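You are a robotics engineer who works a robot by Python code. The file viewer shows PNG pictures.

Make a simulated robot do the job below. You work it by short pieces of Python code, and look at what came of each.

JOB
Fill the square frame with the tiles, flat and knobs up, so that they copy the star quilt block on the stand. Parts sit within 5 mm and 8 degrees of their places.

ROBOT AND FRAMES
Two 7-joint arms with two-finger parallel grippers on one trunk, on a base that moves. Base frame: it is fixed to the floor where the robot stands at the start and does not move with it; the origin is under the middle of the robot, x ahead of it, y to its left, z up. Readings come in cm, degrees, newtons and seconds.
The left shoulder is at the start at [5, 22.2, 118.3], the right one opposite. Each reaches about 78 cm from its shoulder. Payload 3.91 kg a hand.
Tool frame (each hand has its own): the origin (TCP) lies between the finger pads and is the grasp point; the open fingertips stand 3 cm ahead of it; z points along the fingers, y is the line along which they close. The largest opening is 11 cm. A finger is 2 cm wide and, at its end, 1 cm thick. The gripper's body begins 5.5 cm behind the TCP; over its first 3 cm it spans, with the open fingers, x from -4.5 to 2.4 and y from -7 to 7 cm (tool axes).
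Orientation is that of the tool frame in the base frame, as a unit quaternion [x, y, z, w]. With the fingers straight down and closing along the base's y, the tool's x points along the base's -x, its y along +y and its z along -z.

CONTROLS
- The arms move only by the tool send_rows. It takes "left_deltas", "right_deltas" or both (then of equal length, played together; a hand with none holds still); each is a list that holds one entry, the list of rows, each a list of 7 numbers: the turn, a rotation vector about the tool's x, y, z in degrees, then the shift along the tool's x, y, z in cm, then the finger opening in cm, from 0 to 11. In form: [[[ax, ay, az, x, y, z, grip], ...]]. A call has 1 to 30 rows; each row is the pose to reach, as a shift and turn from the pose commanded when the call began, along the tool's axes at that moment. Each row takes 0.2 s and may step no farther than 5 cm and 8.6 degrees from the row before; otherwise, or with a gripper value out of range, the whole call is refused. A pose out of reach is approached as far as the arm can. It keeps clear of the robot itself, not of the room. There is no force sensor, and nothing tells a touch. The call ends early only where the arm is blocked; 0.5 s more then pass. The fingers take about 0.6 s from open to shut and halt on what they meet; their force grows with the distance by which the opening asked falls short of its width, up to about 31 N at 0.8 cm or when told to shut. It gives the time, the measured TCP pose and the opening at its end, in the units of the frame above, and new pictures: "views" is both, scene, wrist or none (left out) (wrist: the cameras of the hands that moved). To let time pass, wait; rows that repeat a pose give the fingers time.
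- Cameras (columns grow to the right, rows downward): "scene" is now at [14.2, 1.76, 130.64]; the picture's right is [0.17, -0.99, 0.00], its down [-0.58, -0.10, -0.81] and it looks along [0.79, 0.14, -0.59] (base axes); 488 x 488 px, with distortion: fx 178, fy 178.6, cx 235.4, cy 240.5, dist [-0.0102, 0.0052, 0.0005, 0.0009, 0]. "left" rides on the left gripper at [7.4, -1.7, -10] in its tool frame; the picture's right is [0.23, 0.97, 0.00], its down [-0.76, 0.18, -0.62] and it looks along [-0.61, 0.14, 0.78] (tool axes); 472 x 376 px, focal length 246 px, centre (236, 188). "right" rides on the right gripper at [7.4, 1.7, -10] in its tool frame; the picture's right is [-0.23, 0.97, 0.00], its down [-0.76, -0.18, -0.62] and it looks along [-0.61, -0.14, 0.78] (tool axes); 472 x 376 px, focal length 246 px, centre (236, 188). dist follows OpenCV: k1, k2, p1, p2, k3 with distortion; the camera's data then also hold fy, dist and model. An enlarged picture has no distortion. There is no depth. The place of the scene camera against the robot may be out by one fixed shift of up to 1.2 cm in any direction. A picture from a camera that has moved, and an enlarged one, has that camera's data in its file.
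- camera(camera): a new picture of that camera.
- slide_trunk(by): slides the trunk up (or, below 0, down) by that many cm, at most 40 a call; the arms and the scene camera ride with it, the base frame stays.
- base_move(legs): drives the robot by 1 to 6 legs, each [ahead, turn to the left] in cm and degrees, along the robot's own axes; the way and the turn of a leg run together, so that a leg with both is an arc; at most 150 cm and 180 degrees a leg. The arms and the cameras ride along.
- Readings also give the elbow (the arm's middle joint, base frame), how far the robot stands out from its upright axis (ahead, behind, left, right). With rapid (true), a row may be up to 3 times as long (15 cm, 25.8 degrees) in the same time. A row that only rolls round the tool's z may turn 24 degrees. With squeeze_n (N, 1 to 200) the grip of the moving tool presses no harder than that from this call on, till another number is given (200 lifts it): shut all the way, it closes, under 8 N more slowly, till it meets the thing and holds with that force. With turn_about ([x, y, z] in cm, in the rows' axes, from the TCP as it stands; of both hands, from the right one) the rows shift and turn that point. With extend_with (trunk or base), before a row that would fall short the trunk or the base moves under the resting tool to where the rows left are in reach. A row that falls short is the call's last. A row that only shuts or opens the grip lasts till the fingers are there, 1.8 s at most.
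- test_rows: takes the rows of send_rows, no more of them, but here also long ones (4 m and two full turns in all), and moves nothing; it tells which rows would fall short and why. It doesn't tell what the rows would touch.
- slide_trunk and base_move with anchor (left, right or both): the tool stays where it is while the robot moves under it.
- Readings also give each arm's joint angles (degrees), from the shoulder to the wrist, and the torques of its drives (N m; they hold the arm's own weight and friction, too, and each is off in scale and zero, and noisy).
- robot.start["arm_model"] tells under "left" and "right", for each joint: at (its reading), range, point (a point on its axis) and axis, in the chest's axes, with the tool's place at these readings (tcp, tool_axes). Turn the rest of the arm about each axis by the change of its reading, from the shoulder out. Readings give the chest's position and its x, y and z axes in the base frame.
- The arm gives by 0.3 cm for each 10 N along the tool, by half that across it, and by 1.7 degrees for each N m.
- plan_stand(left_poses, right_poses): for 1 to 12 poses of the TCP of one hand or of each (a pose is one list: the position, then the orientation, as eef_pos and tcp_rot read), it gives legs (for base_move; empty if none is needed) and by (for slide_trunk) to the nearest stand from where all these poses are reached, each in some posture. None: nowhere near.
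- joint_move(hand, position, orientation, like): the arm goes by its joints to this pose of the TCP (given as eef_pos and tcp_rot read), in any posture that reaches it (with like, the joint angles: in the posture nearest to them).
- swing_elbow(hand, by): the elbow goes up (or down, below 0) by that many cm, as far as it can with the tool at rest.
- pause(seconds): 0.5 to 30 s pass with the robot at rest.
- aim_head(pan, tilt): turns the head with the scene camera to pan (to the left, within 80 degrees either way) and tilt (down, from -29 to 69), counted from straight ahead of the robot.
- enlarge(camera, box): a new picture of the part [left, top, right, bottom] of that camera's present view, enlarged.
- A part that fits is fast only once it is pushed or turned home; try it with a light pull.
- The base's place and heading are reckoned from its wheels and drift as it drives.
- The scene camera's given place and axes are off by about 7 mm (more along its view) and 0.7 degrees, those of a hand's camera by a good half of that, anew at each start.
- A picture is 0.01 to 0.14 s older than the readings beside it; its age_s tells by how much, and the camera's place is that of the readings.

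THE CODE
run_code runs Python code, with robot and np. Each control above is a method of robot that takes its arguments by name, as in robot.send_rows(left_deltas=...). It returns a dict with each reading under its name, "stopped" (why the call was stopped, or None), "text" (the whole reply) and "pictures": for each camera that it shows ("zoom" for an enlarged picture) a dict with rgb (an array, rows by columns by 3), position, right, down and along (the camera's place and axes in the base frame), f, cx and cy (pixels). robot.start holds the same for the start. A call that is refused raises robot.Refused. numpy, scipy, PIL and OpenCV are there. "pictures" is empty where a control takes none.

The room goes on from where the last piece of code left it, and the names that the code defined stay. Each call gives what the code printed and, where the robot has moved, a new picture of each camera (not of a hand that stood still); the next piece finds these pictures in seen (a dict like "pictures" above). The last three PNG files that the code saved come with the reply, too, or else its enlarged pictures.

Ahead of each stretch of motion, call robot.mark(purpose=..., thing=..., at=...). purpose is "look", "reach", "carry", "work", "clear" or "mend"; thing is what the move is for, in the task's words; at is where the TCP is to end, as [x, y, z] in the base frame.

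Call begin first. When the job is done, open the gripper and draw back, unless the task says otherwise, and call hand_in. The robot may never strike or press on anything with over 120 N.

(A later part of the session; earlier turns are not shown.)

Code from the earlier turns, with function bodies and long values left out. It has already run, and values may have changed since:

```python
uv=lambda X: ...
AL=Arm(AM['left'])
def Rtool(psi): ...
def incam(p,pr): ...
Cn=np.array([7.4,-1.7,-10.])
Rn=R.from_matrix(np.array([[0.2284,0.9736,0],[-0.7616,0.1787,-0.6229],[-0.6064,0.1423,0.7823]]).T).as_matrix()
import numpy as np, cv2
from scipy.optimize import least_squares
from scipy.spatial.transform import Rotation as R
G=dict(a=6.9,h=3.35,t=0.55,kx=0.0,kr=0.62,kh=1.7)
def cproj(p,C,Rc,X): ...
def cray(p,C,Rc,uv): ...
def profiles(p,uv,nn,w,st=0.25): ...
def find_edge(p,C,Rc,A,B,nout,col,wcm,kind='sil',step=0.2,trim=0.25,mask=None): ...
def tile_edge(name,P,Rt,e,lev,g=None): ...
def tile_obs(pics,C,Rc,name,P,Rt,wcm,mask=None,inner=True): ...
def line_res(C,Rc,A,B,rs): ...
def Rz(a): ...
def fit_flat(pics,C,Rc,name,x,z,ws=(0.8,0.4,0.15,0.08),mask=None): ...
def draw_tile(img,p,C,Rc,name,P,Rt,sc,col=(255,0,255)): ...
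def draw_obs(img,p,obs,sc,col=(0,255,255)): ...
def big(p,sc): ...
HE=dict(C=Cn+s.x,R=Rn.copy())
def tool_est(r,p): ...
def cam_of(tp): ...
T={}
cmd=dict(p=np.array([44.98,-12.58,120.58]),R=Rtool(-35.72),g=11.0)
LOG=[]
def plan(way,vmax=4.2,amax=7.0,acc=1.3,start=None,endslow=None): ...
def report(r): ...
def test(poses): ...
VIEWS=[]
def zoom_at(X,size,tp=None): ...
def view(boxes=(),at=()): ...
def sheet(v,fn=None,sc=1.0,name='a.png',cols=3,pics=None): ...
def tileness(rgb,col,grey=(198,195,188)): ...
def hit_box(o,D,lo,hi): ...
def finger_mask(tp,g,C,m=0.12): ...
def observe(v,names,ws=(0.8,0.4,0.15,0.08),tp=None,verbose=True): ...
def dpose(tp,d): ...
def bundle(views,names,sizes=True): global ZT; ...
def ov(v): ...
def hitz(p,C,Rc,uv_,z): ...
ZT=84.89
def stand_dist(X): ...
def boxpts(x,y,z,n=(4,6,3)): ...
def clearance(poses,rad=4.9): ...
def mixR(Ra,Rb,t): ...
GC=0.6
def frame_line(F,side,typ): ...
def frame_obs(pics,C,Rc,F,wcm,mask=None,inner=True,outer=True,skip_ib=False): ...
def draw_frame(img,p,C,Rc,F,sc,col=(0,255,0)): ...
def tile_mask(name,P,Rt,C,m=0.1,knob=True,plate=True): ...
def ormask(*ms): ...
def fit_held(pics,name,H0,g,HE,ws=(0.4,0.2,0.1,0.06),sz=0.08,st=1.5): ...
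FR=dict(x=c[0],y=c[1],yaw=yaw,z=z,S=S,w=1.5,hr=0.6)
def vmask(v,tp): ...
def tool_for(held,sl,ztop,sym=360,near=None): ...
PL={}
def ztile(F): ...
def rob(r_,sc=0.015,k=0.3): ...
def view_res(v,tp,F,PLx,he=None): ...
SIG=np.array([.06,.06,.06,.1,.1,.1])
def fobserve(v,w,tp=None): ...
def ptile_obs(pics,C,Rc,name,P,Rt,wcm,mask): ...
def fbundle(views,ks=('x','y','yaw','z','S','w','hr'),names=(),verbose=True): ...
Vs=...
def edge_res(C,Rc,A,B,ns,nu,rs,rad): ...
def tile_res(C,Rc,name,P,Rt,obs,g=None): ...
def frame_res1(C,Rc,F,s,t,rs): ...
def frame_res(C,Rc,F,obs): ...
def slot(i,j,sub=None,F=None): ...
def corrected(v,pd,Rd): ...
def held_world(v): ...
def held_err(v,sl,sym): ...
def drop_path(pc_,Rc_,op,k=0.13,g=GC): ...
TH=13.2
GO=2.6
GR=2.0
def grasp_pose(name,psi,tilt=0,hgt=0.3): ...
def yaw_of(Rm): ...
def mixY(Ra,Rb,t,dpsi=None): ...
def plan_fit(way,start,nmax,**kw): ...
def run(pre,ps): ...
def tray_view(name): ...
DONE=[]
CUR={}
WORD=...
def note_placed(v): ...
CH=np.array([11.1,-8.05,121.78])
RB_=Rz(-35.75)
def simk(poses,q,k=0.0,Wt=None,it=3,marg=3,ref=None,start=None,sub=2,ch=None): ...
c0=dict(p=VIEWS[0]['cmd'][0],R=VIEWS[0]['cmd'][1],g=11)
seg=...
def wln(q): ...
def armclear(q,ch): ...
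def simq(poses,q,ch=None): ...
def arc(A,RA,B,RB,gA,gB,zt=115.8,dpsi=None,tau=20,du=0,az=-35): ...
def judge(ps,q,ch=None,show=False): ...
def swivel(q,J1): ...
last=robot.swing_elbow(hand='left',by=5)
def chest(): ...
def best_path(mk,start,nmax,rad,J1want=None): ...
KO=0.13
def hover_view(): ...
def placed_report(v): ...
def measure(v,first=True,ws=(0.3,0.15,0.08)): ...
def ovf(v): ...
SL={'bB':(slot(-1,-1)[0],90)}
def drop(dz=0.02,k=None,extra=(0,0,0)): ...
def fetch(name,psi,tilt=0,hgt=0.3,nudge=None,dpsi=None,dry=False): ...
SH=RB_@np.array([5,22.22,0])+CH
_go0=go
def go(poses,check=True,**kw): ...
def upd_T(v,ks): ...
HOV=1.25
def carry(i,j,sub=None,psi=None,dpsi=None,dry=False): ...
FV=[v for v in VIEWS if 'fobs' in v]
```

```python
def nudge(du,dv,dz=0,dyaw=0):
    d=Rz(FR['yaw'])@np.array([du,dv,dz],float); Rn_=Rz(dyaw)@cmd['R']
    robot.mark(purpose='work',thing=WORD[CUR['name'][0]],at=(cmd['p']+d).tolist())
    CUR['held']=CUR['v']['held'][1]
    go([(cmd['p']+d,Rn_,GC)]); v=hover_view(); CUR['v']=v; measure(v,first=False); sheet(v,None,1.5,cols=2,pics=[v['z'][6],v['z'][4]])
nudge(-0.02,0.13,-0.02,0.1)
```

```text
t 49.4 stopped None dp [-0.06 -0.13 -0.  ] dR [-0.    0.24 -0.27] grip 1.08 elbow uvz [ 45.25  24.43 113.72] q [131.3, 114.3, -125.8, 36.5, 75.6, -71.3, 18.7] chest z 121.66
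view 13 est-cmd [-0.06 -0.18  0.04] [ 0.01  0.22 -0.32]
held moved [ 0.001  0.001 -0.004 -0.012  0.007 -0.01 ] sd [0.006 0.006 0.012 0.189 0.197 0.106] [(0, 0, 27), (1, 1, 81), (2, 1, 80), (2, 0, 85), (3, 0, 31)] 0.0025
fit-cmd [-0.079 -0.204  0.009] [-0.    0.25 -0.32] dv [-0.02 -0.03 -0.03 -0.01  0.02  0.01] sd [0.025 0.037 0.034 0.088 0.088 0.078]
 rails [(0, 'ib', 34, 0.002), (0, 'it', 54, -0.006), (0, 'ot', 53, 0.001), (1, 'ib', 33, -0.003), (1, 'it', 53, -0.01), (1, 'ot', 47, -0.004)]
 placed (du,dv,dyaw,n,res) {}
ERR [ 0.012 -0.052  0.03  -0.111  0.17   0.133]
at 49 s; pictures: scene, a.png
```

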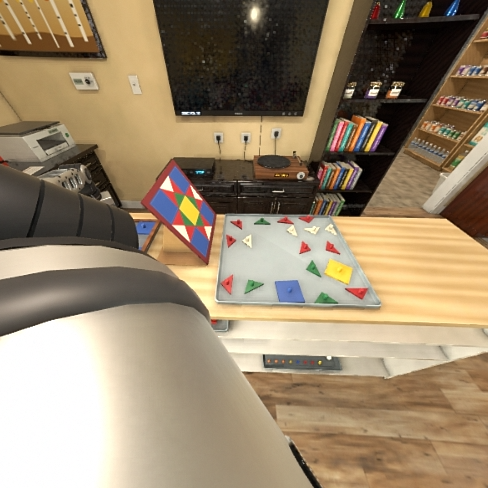

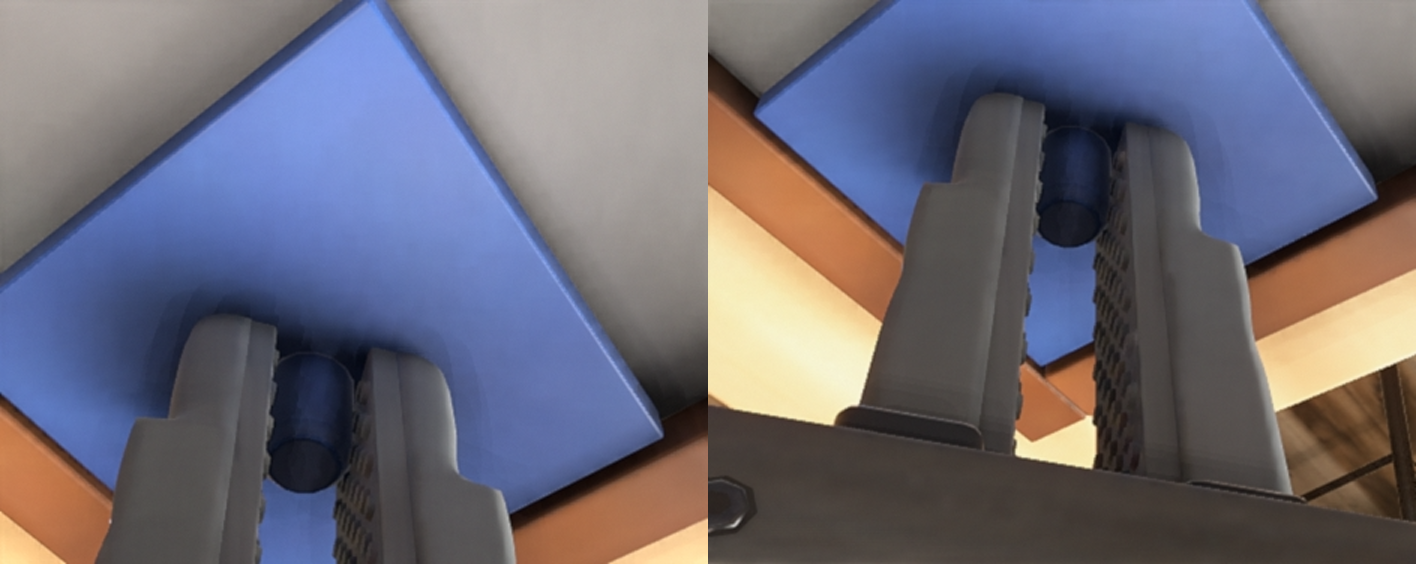

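```python
CM=[l[0] for l in LOG]; Q=[np.radians(l[1]['left_joint angles']) for l in LOG]
print(len(LOG),[ 'path' in l[1] for l in LOG])
# rebuild the ends of earlier paths
def tailpath(i,way,**kw): return plan(way,start=CM[i-1],**kw)
PATH={}
for i in (0,1,2,3,5): PATH[i]=(seg[i][0],seg[i][1])
PATH[4]=(Q[3],[(CM[4]['p']+Rz(13.9)@np.array([1,1,0])*0.13*f+[0,0,hh],CM[4]['R'],1) for hh,f in ((0.9,1),(0.5,1),(0.22,.9),(0.08,.45),(0,0))])
PATH[6]=(np.radians([79.7,75.9,-107.8,113.1,75.9,-65.6,63.8]),plan(arc(CM[5]['p'],CM[5]['R'],CM[6]['p'],CM[6]['R'],1,1,tau=21,du=1)+[(CM[6]['p'],CM[6]['R'],1)],start=CM[5],endslow=0.8))
PATH[7]=(Q[6],[(CM[7]['p']+Rz(13.9)@np.array([-1,1,0])*0.13*f+[0,0,hh],CM[7]['R'],1) for hh,f in ((0.9,1),(0.5,1),(0.22,.9),(0.08,.45),(0,0))])
PATH[8]=(Q[7],plan(arc(CM[8]['p'],CM[8]['R'],CM[7]['p'],CM[7]['R'],1,1,tau=21,du=1)[::-1]+[(CM[8]['p'],CM[8]['R'],1)],start=CM[7],endslow=0.8))
for i in range(9,len(LOG)): PATH[i]=(LOG[i][1]['path'][0],LOG[i][1]['path'][2])
VOF={0:1,1:2,2:3,3:4,4:5,5:6,6:8,7:9,8:10,9:11,10:12,11:13}
def jac(q):
    x,_,pts,axs=AL.fk(q); return np.vstack([RB_@np.cross(axs,x-pts).T,np.degrees(RB_@axs.T)])
def dq_path(q,c0,poses):
    q1=simq([(c0['p'],c0['R'],0)]*2,q)[-1]; qs=simq(poses,q1); return np.diff(np.vstack([q1,qs]),axis=0),qs[-1]
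DQ={};JJ={};EE={}
for i in PATH:
    DQ[i],qe=dq_path(PATH[i][0],CM[i-1] if i else c0,PATH[i][1]); JJ[i]=jac(Q[i]); v=VIEWS[VOF[i]]; tp=v.get('fit') or v['tool']
    EE[i]=np.r_[tp[0]-CM[i]['p'],np.degrees(R.from_matrix(tp[1]@CM[i]['R'].T).as_rotvec())]
    print(i,EE[i].round(2),np.degrees(DQ[i][-3:].sum(0)).round(2))
def lagrun(e,dq,de):
    for d in dq: e=np.clip(e-d,-de,de)
    return e
def predict_all(x):
    de=np.radians(x[:7]); e=np.zeros(7); out=[]
    for i in sorted(DQ):
        e=lagrun(e,DQ[i],de); out.append(JJ[i]@e+x[7:13])
    return np.array(out)
E=np.array([EE[i] for i in sorted(EE)])
s=least_squares(lambda x:np.r_[((predict_all(x)-E)/[.04,.04,.04,.08,.08,.08]).ravel(),(x[:7]-0.08)/0.2],np.r_[np.full(7,0.08),np.zeros(6)],bounds=(np.r_[np.zeros(7),-np.ones(6)],np.ones(13)))
print(s.x.round(3)); print((predict_all(s.x)-E).round(2)); print(E.std(0).round(3),(predict_all(s.x)-E).std(0).round(3))
```

```text
12 [False, False, False, False, False, False, False, False, False, True, True, True]
0 [-0.11 -0.2   0.08  0.25 -0.07  0.01] [-5.83 -2.22 -2.38 -9.77 -2.95  5.93 -0.54]
1 [-0.04 -0.02  0.11 -0.08 -0.09  0.01] [-2.92 -1.51 -0.88 -2.64 -1.3   3.09 -0.38]
2 [ 0.04 -0.09 -0.13 -0.05 -0.12 -0.36] [ 1.62  4.79 -8.67 -1.54 -4.85  8.85 -3.03]
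3 [ 0.06 -0.03 -0.01 -0.01  0.14 -0.03] [ 2.22 -1.57 -6.22 -1.7  -2.23  4.35  0.66]
5 [-0.21 -0.2   0.03 -0.1   0.13  0.08] [-3.66 -2.67 -2.84 -3.63 -4.31  5.29 -0.01]
4 [ 0.02  0.03 -0.05  0.04  0.09  0.05] [ 0.36 -0.12 -1.05  0.02 -0.43  0.73  0.34]
6 [ 0.    0.01 -0.15 -0.11  0.12  0.04] [  2.93  -1.98 -11.27  -3.45   3.89   7.69  -1.17]
7 [-0.02 -0.09  0.   -0.05  0.22  0.19] [ 0.74 -0.66 -1.96 -0.77  0.82  1.02 -0.14]
8 [-0.05  0.12  0.09 -0.25  0.01  0.17] [-4.27 -2.24 -1.17 -3.53 -0.89  5.08 -0.23]
9 [-0.16 -0.04 -0.05  0.15  0.15 -0.14] [ 2.51 -0.16 -3.12 -1.65  0.35  1.35 -0.7 ]
10 [-0.09 -0.13  0.01  0.04  0.22 -0.31] [ 2.34 -0.64 -2.33 -2.36  0.3   0.73 -1.19]
11 [-0.08 -0.2   0.01 -0.    0.25 -0.32] [ 0.29 -0.14 -0.2  -0.6   0.07  0.07 -0.32]
[ 0.053  0.057  0.     0.094  0.042  0.     0.016 -0.022 -0.066 -0.007
 -0.006  0.046 -0.03 ]
[[ 0.06  0.14 -0.05 -0.3   0.14 -0.04]
 [-0.   -0.05 -0.07  0.03  0.17 -0.04]
 [-0.04 -0.05  0.11  0.01  0.21  0.21]
 [-0.13 -0.07  0.   -0.04 -0.06 -0.03]
 [-0.09 -0.02  0.04 -0.02  0.01  0.04]
 [ 0.18  0.12  0.01  0.05 -0.1  -0.14]
 [-0.08 -0.07  0.11  0.14 -0.01 -0.11]
 [-0.05  0.02 -0.04  0.07 -0.11 -0.25]
 [ 0.02 -0.2  -0.05  0.18  0.04 -0.2 ]
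 [ 0.1  -0.02  0.02 -0.12 -0.04  0.08]
 [ 0.03  0.06 -0.05 -0.02 -0.11  0.24]
 [ 0.02  0.14 -0.04  0.03 -0.14  0.25]]
[0.077 0.096 0.075 0.123 0.121 0.18 ] [0.083 0.096 0.06  0.117 0.114 0.159]
at 49 s; pictures: none, as the robot has not moved
```

```python
KO=0.16
fetch('bA',-40,nudge=(0.0,0.07,-0.02))
```

```text
tau 21 du 1 rows 28 q end [  79.   47. -105.  110.   74.  -71.   76.] margins [40. 24. 23. 15. 76. 14. 94.] arm clear 8.4 hand clear 4.1
t 56.2 stopped None dp [ 0.09 -0.03 -0.01] dR [ 0.03  0.11 -0.27] grip 2.58 elbow uvz [ 58.29  -2.48 117.03] q [78.6, 46.4, -105.1, 110.0, 73.9, -71.2, 76.1] chest z 121.77
view 14 est-cmd [ 0.08 -0.02 -0.03] [ 0.    0.06 -0.32]
{'gA': [0.04, -0.05, -0.06], 'bA': [0.04, -0.07, -0.13], 'gB': [0.06, -0.02, 1.35]}
tile in tool [ 0.009 -0.053  3.284] dz -0.011 +- 0.015 [(0, 0, 21), (1, 1, 67), (2, 1, 49), (3, 0, 38)] 0.0022
at 56 s; pictures: scene, left, a.png
```

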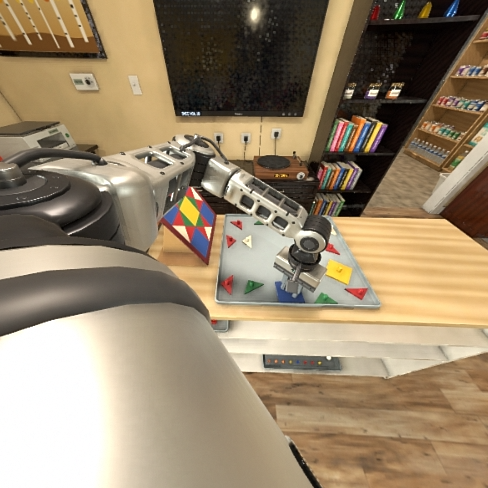

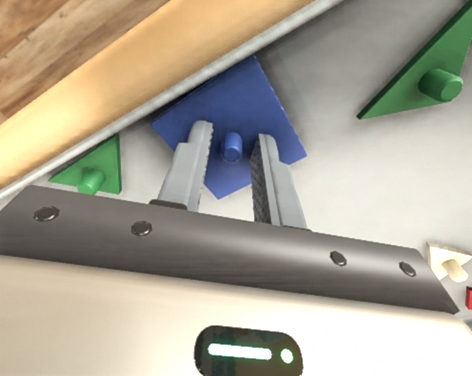

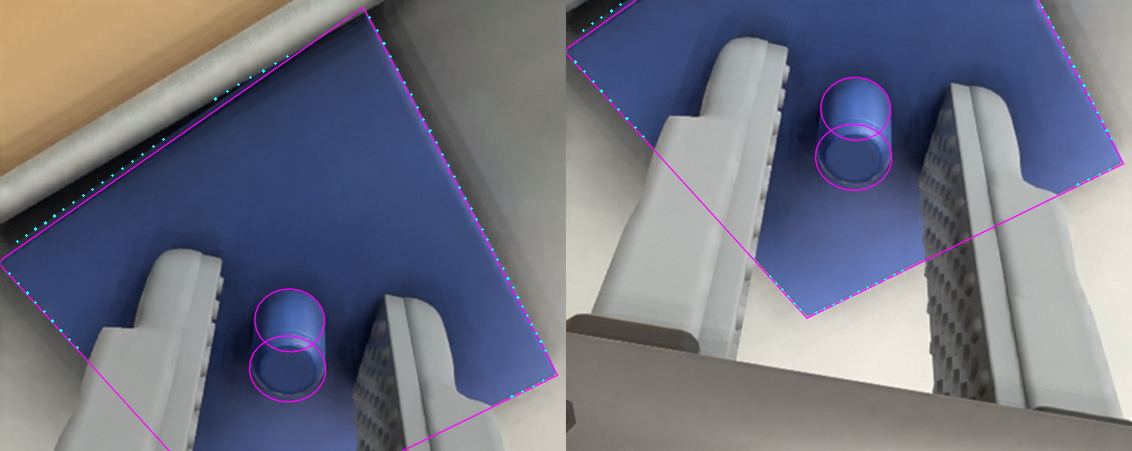

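```python
upd_T(CUR['v'],['gA'])
carry(-1,1,psi=-45)
```

```text
corr [-0.03 -0.04  0.02] psi at frame -44.8
tau 28 du 4 rows 26 q end [ 116.  140. -104.   71.   70.  -87.  -61.] margins [54.  7. 43. 20. 76. 12. 96.] arm clear 8.4 hand clear 2.6
t 63.0 stopped None dp [0.01 0.07 0.14] dR [ 0.14 -0.12  0.04] grip 1.06 elbow uvz [ 32.09  29.   113.5 ] q [110.6, 138.7, -107.1, 71.2, 76.2, -82.2, -60.1] chest z 121.47
view 15 est-cmd [0.04 0.04 0.01] [ 0.12 -0.1  -0.04]
held moved [-0.019 -0.019 -0.011  0.228 -0.01  -0.698] sd [0.006 0.006 0.017 0.341 0.405 0.111] [(0, 0, 20), (1, 1, 78), (2, 1, 76), (3, 0, 37)] 0.0017
fit-cmd [0.075 0.062 0.023] [ 0.12 -0.11 -0.04] dv [ 0.03  0.02  0.01 -0.   -0.01  0.  ] sd [0.011 0.01  0.045 0.097 0.098 0.045]
 rails [(1, 'it', 94, 0.001), (1, 'ot', 75, -0.002), (2, 'it', 86, -0.004)]
 placed (du,dv,dyaw,n,res) {'bB': [-0.01, 0.1, -0.1, 24, 0.002], 'bD': [-0.07, -0.02, -0.3, 37, 0.005]}
ERR [ 0.237 -0.093  1.262 -0.737 -0.367 -0.076]
at 63 s; pictures: scene, left, a.png
```

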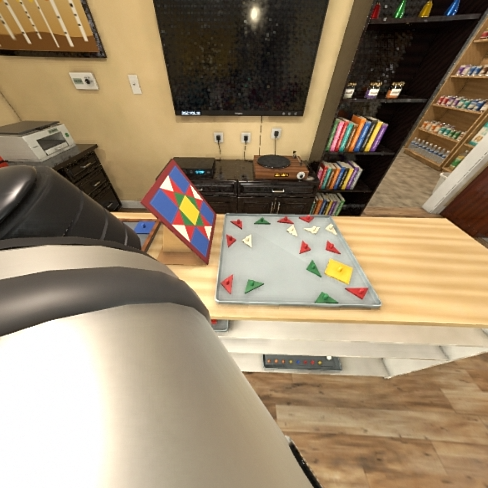

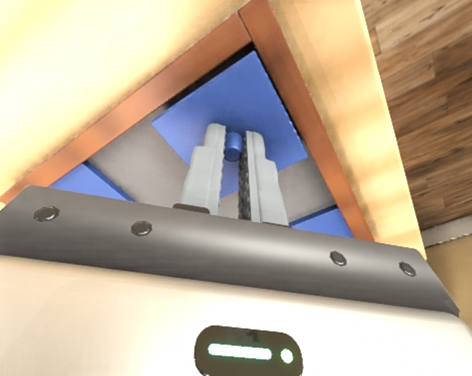

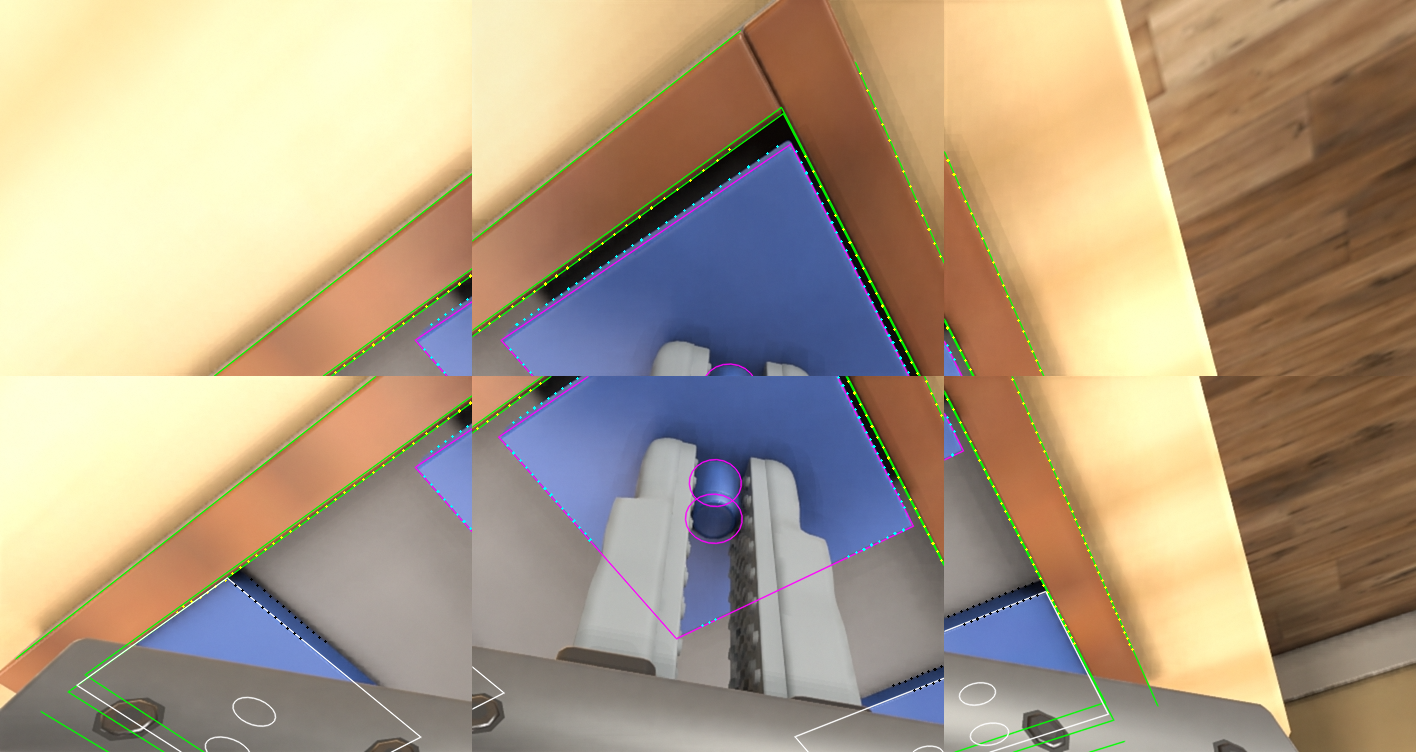

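```python
PLP={}
for k,vi in (('bB',5),('bC',9),('bD',13)):
    P_,Rt=held_world(VIEWS[vi]); PLP[k]=np.r_[P_[:2],np.degrees(np.arctan2(Rt[1,0],Rt[0,0]))]
PLP['bC'][:2]+=(Rz(FR['yaw'])@np.array([0.02,0.06,0]))[:2]; PLP['bD'][:2]+=(Rz(FR['yaw'])@np.array([0,0.04,0]))[:2]
PL.update({k:x.copy() for k,x in PLP.items()})
def fbundle(views,ks=('x','y','yaw','z','S','w','hr'),names=(),verbose=True,ps=0.05):
    nk=len(ks);nv=len(views); x0=np.r_[[FR[k] for k in ks],np.zeros(6*nv),np.concatenate([PLP[k] for k in names]) if len(names) else []]
    def un(x): return dict(FR,**dict(zip(ks,x[:nk]))),x[nk:nk+6*nv].reshape(-1,6),dict(PL,**dict(zip(names,x[nk+6*nv:].reshape(-1,3))))
    def f(x):
        F,dv,P_=un(x); out=[(x-x0)[:nk]*0.5,rob(((x-x0)[nk+6*nv:].reshape(-1,3)/[ps,ps,ps*14]).ravel(),2,2)]
        for v,d in zip(views,dv): out+=[d/v.get('sig',SIG),rob(view_res(v,dpose(v['tool'],d),F,P_))]
        return np.concatenate(out)
    xs=x0.copy()
    if len(names): xs[nk+6*nv:]=np.concatenate([PL[k] for k in names])
    for i,v in enumerate(views):
        if 'dv' in v: xs[nk+6*i:nk+6*i+6]=v['dv']
    s=least_squares(f,xs,x_scale='jac'); F,dv,P_=un(s.x); sd=np.sqrt(np.diag(np.linalg.pinv(s.jac.T@s.jac)))
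    FR.update(F); PL.update(P_)
    for v,d in zip(views,dv): v['fit']=dpose(v['tool'],d); v['dv']=d
    if verbose: print({k:(round(float(FR[k]),3),round(float(e),3)) for k,e in zip(ks,sd)}); print(dv.round(2))
    return s,sd
def note_placed(v):
    for k in PL: PLP[k]=0.5*(PLP[k]+PL[k])
    k=v['held'][0]; P,Rt=held_world(v); PL[k]=np.r_[P[:2],np.degrees(np.arctan2(Rt[1,0],Rt[0,0]))]; PLP[k]=PL[k]; DONE.append(k)
measure(CUR['v'],first=False)
drop(dz=0.0,extra=(-0.03,0.03,0))
```

```text
held moved [ 0.     0.    -0.     0.027 -0.011  0.002] sd [0.005 0.005 0.013 0.224 0.242 0.102] [(0, 0, 20), (1, 1, 78), (2, 1, 76), (3, 0, 37)] 0.0017
fit-cmd [0.069 0.06  0.066] [ 0.11 -0.13 -0.04] dv [ 0.02  0.02  0.06 -0.01 -0.03  0.01] sd [0.01  0.01  0.033 0.093 0.095 0.043]
 rails [(1, 'it', 95, 0.004), (1, 'ot', 77, 0.0), (2, 'it', 88, -0.003)]
 placed (du,dv,dyaw,n,res) {'bB': [-0.03, 0.07, 0.2, 25, 0.002], 'bD': [-0.02, -0.01, -0.0, 37, 0.006]}
ERR [ 0.232 -0.094  1.304 -0.734 -0.41  -0.05 ]
drop [-0.26  0.07 -1.3 ] [-0.15  0.38  0.73]
t 64.4 stopped None dp [ 0.01 -0.07  0.09] dR [ 0.19 -0.   -0.22] grip 1.06 elbow uvz [ 32.25  28.92 113.01] q [111.7, 138.7, -108.9, 69.9, 76.0, -81.0, -60.3] chest z 121.47
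view 16 est-cmd [ 0.01 -0.03  0.02] [ 0.15 -0.05 -0.25]
held moved [ 0.015 -0.009 -0.003 -0.036  0.021  0.105] sd [0.005 0.024 0.016 0.278 0.256 0.149] [(0, 0, 20), (1, 1, 76), (3, 0, 37)] 0.0031
fit-cmd [0.079 0.038 0.061] [ 0.16 -0.06 -0.24] dv [ 0.06  0.06  0.04  0.   -0.01  0.01] sd [0.011 0.01  0.053 0.099 0.099 0.054]
 rails [(1, 'it', 83, -0.017), (1, 'ot', 67, -0.003), (2, 'it', 85, 0.001)]
 placed (du,dv,dyaw,n,res) {}
ERR [-0.038 -0.005 -0.008 -0.095  0.089 -0.084]
at 64 s; pictures: scene, left, a.png
```

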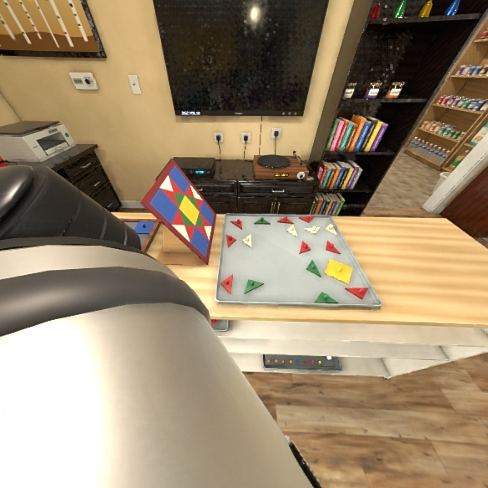

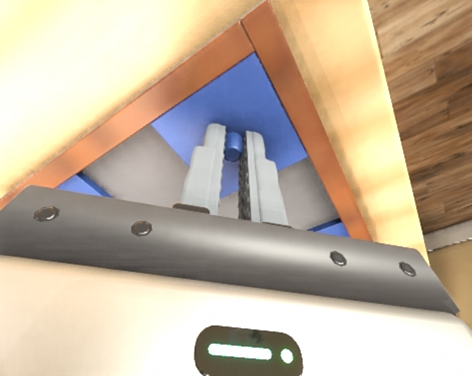

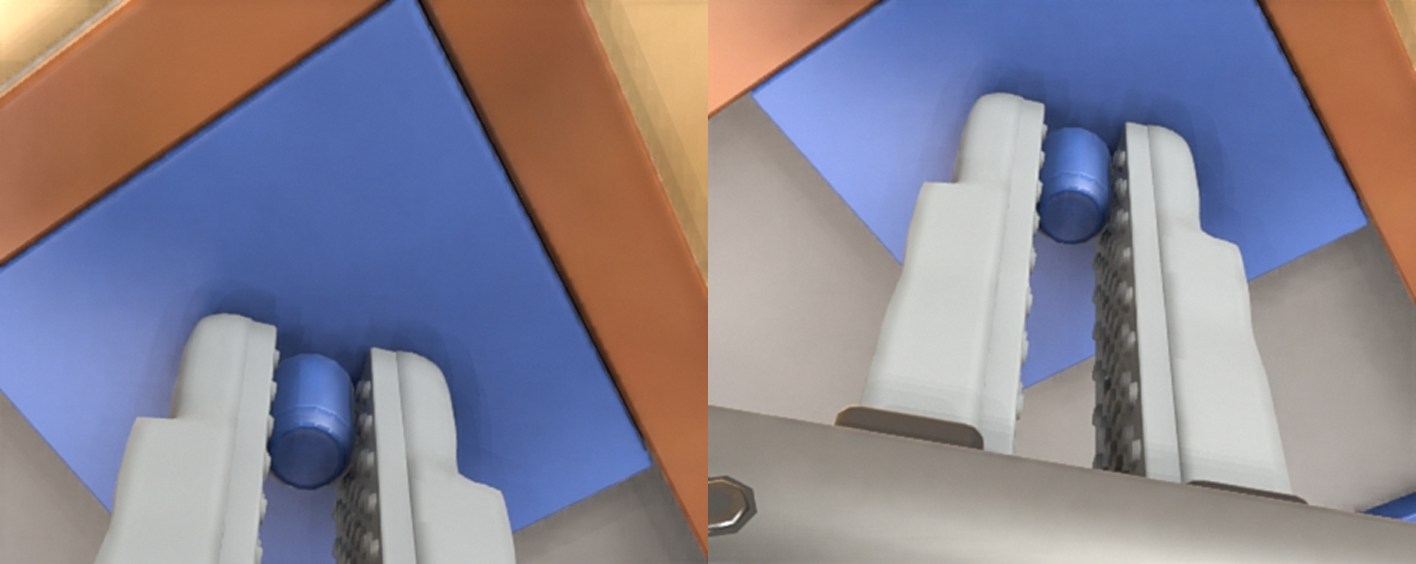

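```python
fetch('wA',-89)
```

```text
tau 28 du 1 rows 26 q end [ 74.  68. -96.  89.  84. -69. -18.] margins [ 59.   8.  39.  38.  71.  17. 112.] arm clear 3.2 hand clear 4.5
t 70.5 stopped None dp [-0.06  0.02  0.01] dR [ 0.02 -0.16 -0.07] grip 2.59 elbow uvz [ 57.43   8.88 117.93] q [72.5, 68.2, -95.1, 89.0, 83.4, -68.6, -17.7] chest z 122.04
view 17 est-cmd [-0.1  -0.01 -0.03] [ 0.09 -0.15 -0.08]
{'rC': [-0.16, -0.06, 0.0], 'wA': [-0.27, -0.05, -0.44], 'rF': [-0.4, -0.04, -0.04], 'gD': [-0.19, 0.0, -0.02]}
tile in tool [-0.051 -0.173  3.406] dz -0.136 +- 0.062 [(0, 1, 18), (0, 0, 16), (1, 0, 22), (2, 1, 21)] 0.0034
at 70 s; pictures: scene, left, a.png
```

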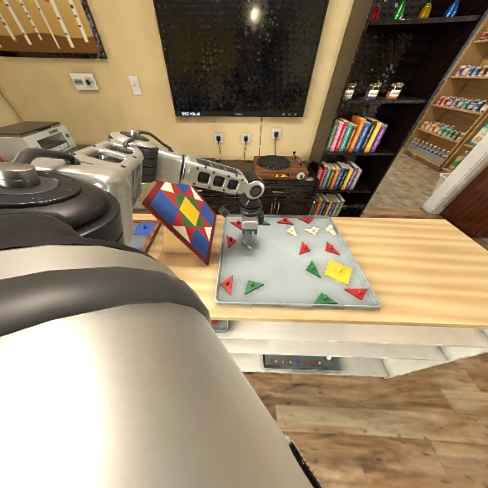

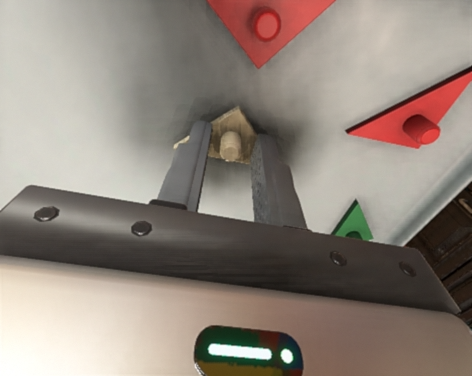

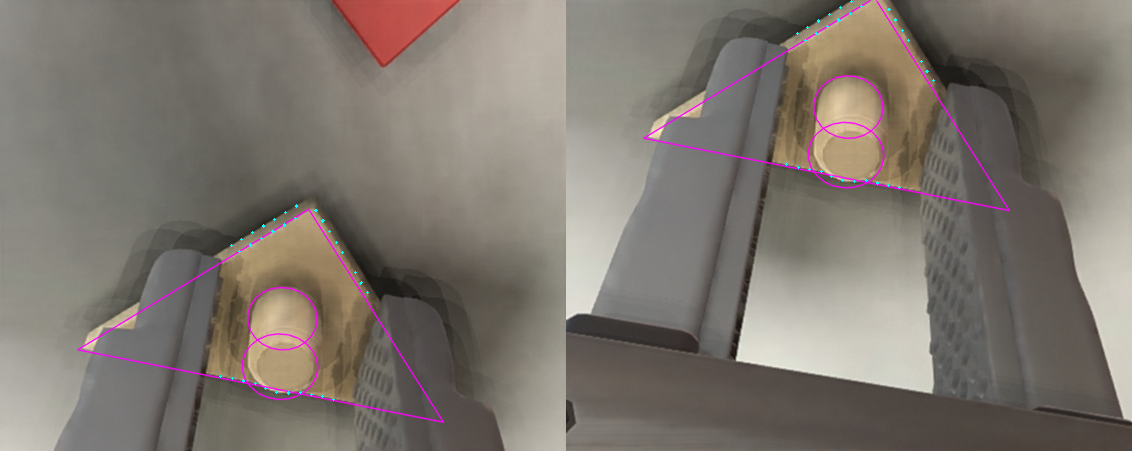

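```python
TV=[v for v in VIEWS if 'fobs' not in v]
for v in TV[3:]:
    ks=list(v['seen']); Tk={k:T[k].copy() for k in ks}
    for k in ks: T[k]=v['seen'][k]
    observe(v,ks,ws=(0.12,0.08),verbose=False); T.update(Tk)
names=sorted(set(k for v in TV for k in v['obs'])); G0=dict(G); HE0=dict(HE)
import time; t0=time.time(); s_=bundle(TV,names); print(time.time()-t0)
print(HE0['C']-Cn,np.degrees(R.from_matrix(HE0['R']@Rn.T).as_rotvec()))
for v in TV:
    C,Rc=cam_of(v['fit']); print({k:round(float(np.median(np.abs(tile_res(C,Rc,k,np.r_[T[k][:2],ZT],Rz(T[k][2]),o)))),3) for k,o in v['obs'].items()})
v=TV[-1]; print('tile in tool',v['fit'][1].T@(np.r_[T['wA'][:2],ZT]-v['fit'][0]))
```

```text
HE [-0.394  0.392 -0.096  0.314 -0.325  0.182] +- [0.022 0.022 0.029 0.056 0.07  0.09 ]
z,a,h,t [84.948  6.903  3.389  0.542] +- [0.043 0.01  0.007 0.008]
[[ 0.03 -0.04 -0.06 -0.   -0.01 -0.04]
 [-0.02 -0.04  0.06  0.03 -0.03  0.  ]
 [-0.02 -0.02 -0.01  0.02  0.03 -0.04]
 [ 0.02 -0.01 -0.01 -0.   -0.   -0.02]
 [-0.04  0.04 -0.01 -0.    0.01  0.03]
 [-0.04  0.07 -0.02 -0.11 -0.01  0.09]
 [-0.04  0.03  0.03 -0.03  0.01  0.01]
 [ 0.11 -0.03  0.02  0.04 -0.04 -0.02]]
126.93667340278625
[-0.39695349  0.37647858 -0.08422525] [ 0.2524345  -0.33758225  0.19508951]
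{'rA': 0.007, 'gA': 0.007, 'bA': 0.004, 'gB': 0.007, 'rB': 0.006, 'y': 0.005, 'gC': 0.005, 'bB': 0.002, 'bC': 0.006, 'rC': 0.004, 'wA': 0.007, 'bD': 0.005, 'rD': 0.006, 'rE': 0.006, 'rF': 0.007, 'rG': 0.007, 'wB': 0.009}
{'y': 0.002, 'gC': 0.003, 'bB': 0.003, 'bC': 0.006, 'rE': 0.002, 'rD': 0.004, 'wA': 0.007, 'rC': 0.003, 'rF': 0.001}
{'gC': 0.005, 'bB': 0.004, 'bC': 0.005}
{'bC': 0.001}
{'bC': 0.002}
{'wA': 0.002, 'bD': 0.002, 'rD': 0.007, 'rF': 0.018, 'gD': 0.004, 'wB': 0.008}
{'gA': 0.004, 'bA': 0.002, 'gB': 0.005}
{'rC': 0.004, 'wA': 0.01, 'rF': 0.002, 'gD': 0.003}
tile in tool [ 0.08096979 -0.10913497  3.22301821]
at 70 s; pictures: none, as the robot has not moved
```

```python
G.update(a=6.91,h=3.394,t=0.54)
v=CUR['v']; v['inhand']=(v['fit'][1].T@(np.r_[T['wA'][:2],ZT]-v['fit'][0]),v['fit'][1].T@Rz(T['wA'][2]))
TSIG={k:(0.05 if k in names else 0.5) for k in T}; TSIG.update(gD=0.1,rG=0.2,wB=0.1,rB=0.12,wC=0.4)
def tray_view(name):
    v=view([(0,0,170,136),(150,60,310,188),(302,20,472,156),(170,95,300,199),(0,100,170,236),(302,130,472,266),(100,0,250,120),(230,0,380,120)])
    near=[k for k in T if k not in DONE and np.linalg.norm(T[k][:2]-cmd['p'][:2])<20]
    T0_=dict(T); o=observe(v,near,ws=(0.5,0.25,0.12,0.08),verbose=False); v['seen']=o; ks=list(o); assert name in ks
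    x0=np.r_[np.zeros(6),np.concatenate([T[k] for k in ks])]; sg=np.concatenate([[TSIG[k],TSIG[k],TSIG[k]*15] for k in ks])
    def f(x):
        C,Rc=cam_of(dpose(v['tool'],x[:6]))
        return np.concatenate([x[:6]/SIG,rob((x-x0)[6:]/sg,2,2)]+[rob(tile_res(C,Rc,k,np.r_[t[:2],ZT],Rz(t[2]),v['obs'][k])) for k,t in zip(ks,x[6:].reshape(-1,3))])
    s=least_squares(f,np.r_[np.zeros(6),np.concatenate([o[k] for k in ks])],x_scale='jac'); tp=v['fit']=dpose(v['tool'],s.x[:6])
    for k,t in zip(ks,s.x[6:].reshape(-1,3)):
        T[k]=t
        if len(set(e for e,_,_ in v['obs'][k]))>=3: TSIG[k]=min(TSIG[k],0.1)
    print('dv',s.x[:6].round(2),{k:(T[k]-T0_[k]).round(2).tolist() for k in ks})
    Hn=v['inhand']=(tp[1].T@(np.r_[T[name][:2],ZT]-tp[0]),tp[1].T@Rz(T[name][2])); print('tile in tool',Hn[0].round(3))
    sheet(v,ov(v),1.2,cols=2,pics=[v['z'][1],v['z'][3]])
    return v
GRIDP=[(0,0,170,136),(140,0,310,136),(302,20,472,156),(0,90,170,226),(140,100,320,243),(302,130,472,266),(160,80,310,200)]
carry(0,1,sub=-90,dpsi=179)
v=CUR['v']; sheet(v,ovf(v),2,pics=[v['z'][6]],name='b.png')
```

```text
corr [-0.13  0.05  0.08] psi at frame 90.4
tau 21 du 1 rows 29 q end [ 117.  121. -115.   43.   82.  -80.   65.] margins [ 53.  23.  32.  41.  75.  15. 105.] arm clear 3.9 hand clear 3.0
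t 76.7 stopped None dp [-0.16 -0.    0.02] dR [-0.07  0.11  0.02] grip 1.07 elbow uvz [ 40.84  27.09 115.23] q [114.9, 122.0, -108.4, 46.4, 78.5, -83.6, 66.5] chest z 121.92
t 77.7 stopped None dp [-0.1   0.12  0.06] dR [-0.14  0.02 -0.07] grip 1.07 elbow uvz [ 41.57  26.75 114.39] q [119.3, 121.5, -113.7, 42.9, 78.4, -80.8, 64.8] chest z 121.91
view 18 est-cmd [-0.05  0.1  -0.07] [-0.06 -0.02 -0.05]
held moved [ 0.03   0.006  0.032  0.245  0.067 -0.298] sd [0.022 0.01  0.055 0.653 0.668 0.34 ] [(0, 1, 42), (0, 0, 30), (1, 0, 14), (2, 1, 21)] 0.0026
fit-cmd [ 0.035 -0.065  0.02 ] [-0.15  0.01 -0.22] dv [ 0.08 -0.17  0.09 -0.09  0.02 -0.17] sd [0.015 0.015 0.009 0.084 0.057 0.062]
 rails [(0, 'it', 26, 0.014), (0, 'ot', 24, -0.005), (1, 'it', 62, -0.003), (1, 'ot', 66, 0.002), (2, 'ib', 9, 0.01), (2, 'it', 35, -0.006), (2, 'ot', 30, -0.018)]
 placed (du,dv,dyaw,n,res) {'bD': [-0.03, 0.06, -0.2, 178, 0.002], 'bA': [-0.03, 0.05, -0.1, 254, 0.006]}
ERR [ 0.022 -0.301  1.302 -0.522 -0.203  0.079]
at 78 s; pictures: scene, left, a.png, b.png
```

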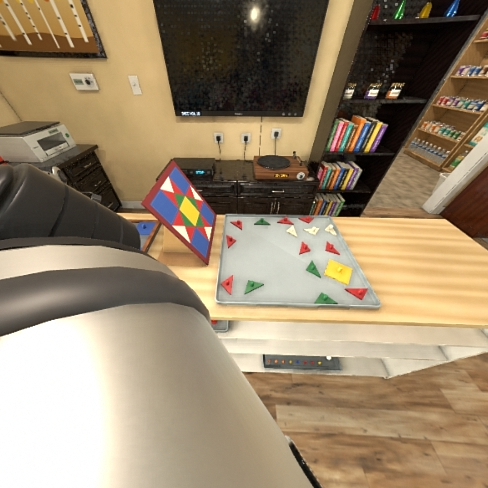

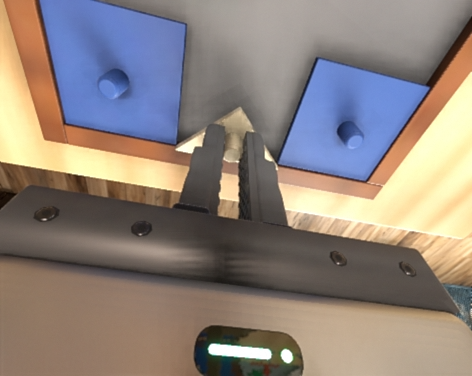

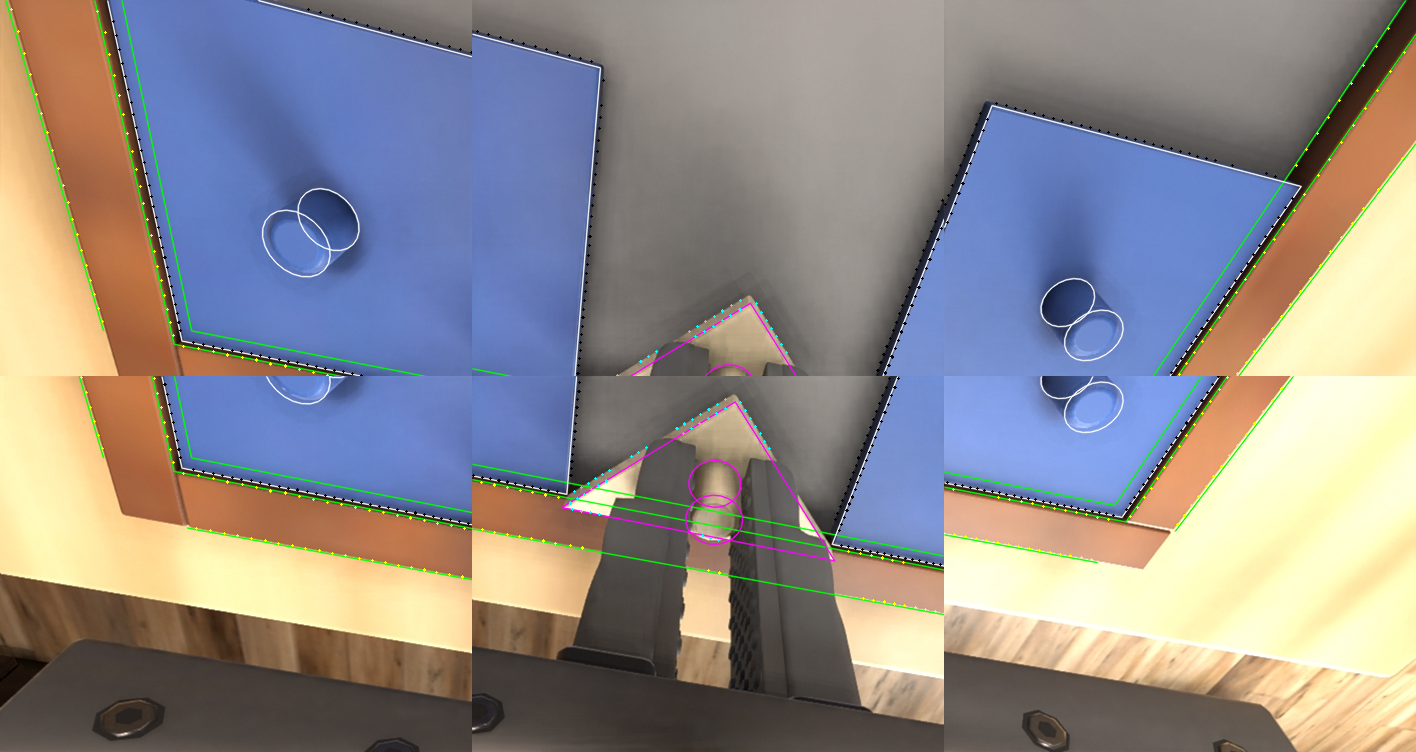

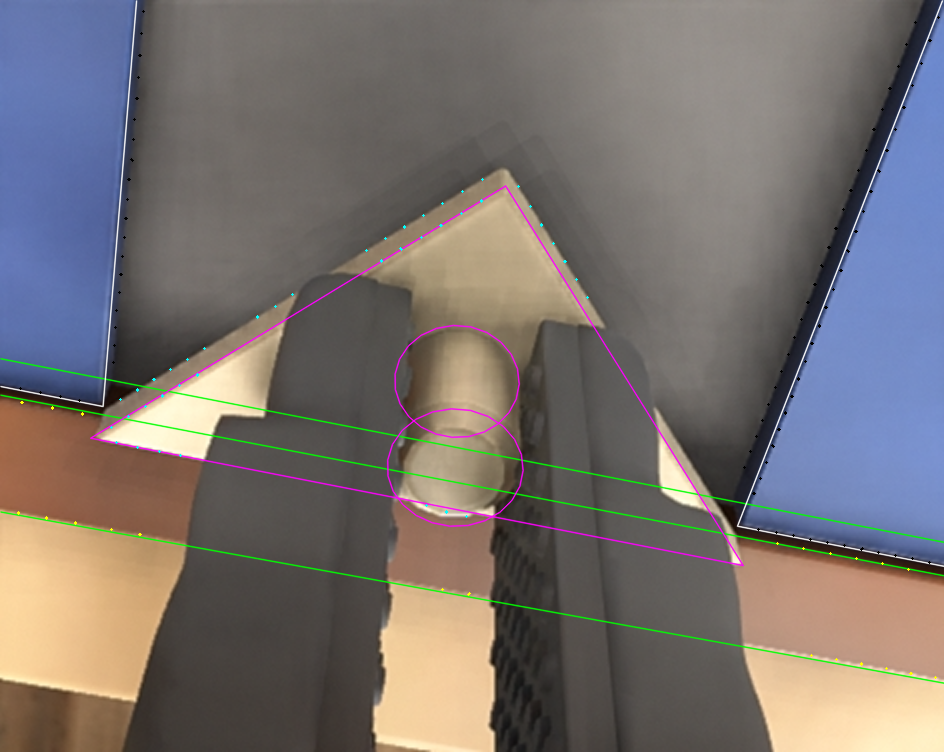

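```python
pz=CUR['v']['z'][6]
def tobase(pts): 
    q=(np.array(pts,float)+0.5)/2-0.5; return np.c_[(q[:,0]-pz['cx'])/pz['f'],(q[:,1]-pz['cy'])/pz['f']]
FPOLY=[tobase([(411,290),(335,272),(312,277),(295,295),(275,350),(265,416),(220,417),(185,560),(150,650),(125,752),(60,960),(350,990),(375,752),(392,560),(400,450),(412,390)]),
       tobase([(542,320),(600,325),(625,340),(648,380),(660,430),(662,490),(725,515),(745,650),(770,752),(830,1000),(500,1000),(495,752),(492,540),(520,420),(528,360)])]
FM=np.zeros((376*4,472*4),np.uint8)
for q in FPOLY: cv2.fillPoly(FM,[np.round((q*246.1+[236,188])*4).astype(np.int32)],1)
FM=cv2.dilate(FM,cv2.getStructuringElement(cv2.MORPH_ELLIPSE,(13,13)))
cv2.fillPoly(FM,[np.array([(0,202),(25,182),(410,243),(472,303),(472,376),(0,376)],np.int32)*4],1)
_fm0=finger_mask
def finger_mask(tp,g,C,m=0.12):
    if g>1.3: return _fm0(tp,g,C,m)
    Rc=tp[1]@HE['R']
    def f(X):
        q=np.round(cproj(dict(f=246.1,cx=236,cy=188),C,Rc,X)*4).astype(int)
        return FM[np.clip(q[:,1],0,FM.shape[0]-1),np.clip(q[:,0],0,FM.shape[1]-1)]>0
    return f
FV=[v for v in VIEWS if 'fobs' in v]
t0=time.time(); s_=fbundle([VIEWS[i] for i in (3,4,8,11,15,18)],names=list(PL)); print(time.time()-t0)
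CELL={'bB':(-1,-1,None),'bC':(1,-1,None),'bD':(1,1,None),'bA':(-1,1,None),'wA':(0,1,-90)}
def reslot():
    for k,c_ in CELL.items(): SL[k]=(slot(*c_)[0],90 if c_[2] is None else 360)
    if CUR['name'] in CELL: CUR['sl'],CUR['op']=slot(*CELL[CUR['name']])
reslot()
v=CUR['v']; v['held']=('wA',CUR['held']); measure(v); sheet(v,ovf(v),2,pics=[v['z'][6]],name='b.png')
```

```text
{'x': (56.981, 0.023), 'y': (45.938, 0.022), 'yaw': (13.961, 0.047), 'z': (85.74, 0.034), 'S': (10.488, 0.011), 'w': (1.47, 0.007), 'hr': (0.748, 0.01)}
[[ 0.04  0.04 -0.03  0.02  0.01  0.03]
 [-0.04  0.04 -0.04 -0.01  0.02  0.02]
 [ 0.01 -0.   -0.02 -0.01  0.01  0.06]
 [ 0.01 -0.06 -0.02 -0.01 -0.    0.01]
 [ 0.03  0.01  0.04 -0.01 -0.03  0.04]
 [ 0.06 -0.16  0.07 -0.06  0.03 -0.13]]
3.9459588527679443
held moved [ 0.03   0.004  0.028  0.222 -0.065 -0.202] sd [0.021 0.009 0.055 0.641 0.59  0.251] [(0, 1, 47), (0, 0, 39), (1, 0, 12), (2, 1, 32)] 0.0022
fit-cmd [ 0.013 -0.062  0.004] [-0.12  0.01 -0.18] dv [ 0.06 -0.16  0.07 -0.06  0.03 -0.13] sd [0.014 0.015 0.009 0.083 0.056 0.06 ]
 rails [(0, 'it', 25, 0.011), (0, 'ot', 23, 0.001), (1, 'it', 60, -0.003), (1, 'ot', 71, 0.002), (2, 'ib', 9, 0.004), (2, 'it', 32, -0.008), (2, 'ot', 28, -0.012)]
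 placed (du,dv,dyaw,n,res) {'bD': [-0.02, 0.05, -0.2, 177, 0.002], 'bA': [-0.04, 0.05, -0.1, 258, 0.004]}
ERR [ 0.02  -0.297  1.29  -0.446 -0.178  0.184]
at 78 s; pictures: b.png
```

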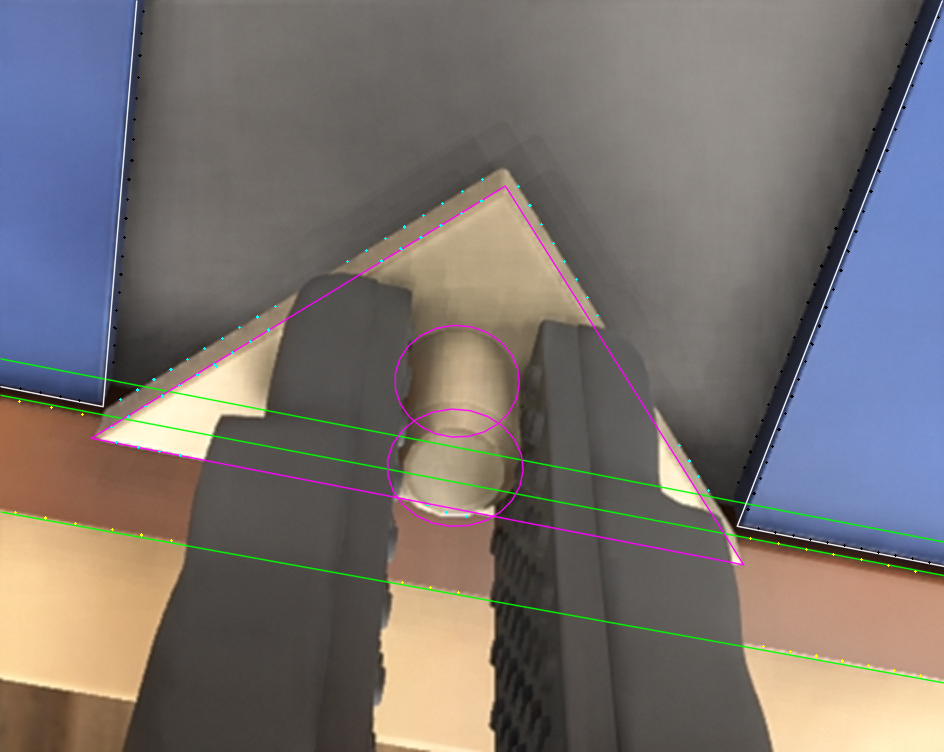

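```python
drop(dz=0.0,extra=(0,0.06,0))
```

```text
drop [-0.09  0.33 -1.29] [0.13 0.22 0.45]
t 79.2 stopped None dp [-0.05 -0.01  0.05] dR [ 0.21 -0.14 -0.11] grip 1.07 elbow uvz [ 41.57  26.44 113.81] q [121.9, 121.1, -116.6, 40.2, 78.2, -79.1, 64.0] chest z 121.91
view 19 est-cmd [-0.02 -0.01 -0.  ] [ 0.2  -0.09 -0.11]
held moved [-0.002  0.     0.003  0.039  0.002 -0.031] sd [0.01  0.008 0.02  0.291 0.289 0.222] [(0, 1, 35), (0, 0, 37), (1, 0, 12), (2, 1, 32)] 0.0018
fit-cmd [-0.03  -0.103  0.027] [ 0.16 -0.05 -0.18] dv [-0.01 -0.09  0.03 -0.04  0.04 -0.07] sd [0.015 0.014 0.009 0.087 0.056 0.061]
 rails [(0, 'it', 24, 0.013), (0, 'ot', 13, 0.004), (1, 'it', 65, -0.005), (1, 'ot', 65, -0.004), (2, 'ib', 5, 0.004), (2, 'it', 29, -0.007), (2, 'ot', 25, -0.013)]
 placed (du,dv,dyaw,n,res) {'bD': [-0.02, 0.05, -0.3, 161, 0.002], 'bA': [-0.04, 0.05, -0.1, 231, 0.006]}
ERR [-0.044  0.048  0.026 -0.027 -0.173 -0.266]
at 79 s; pictures: scene, left, a.png
```

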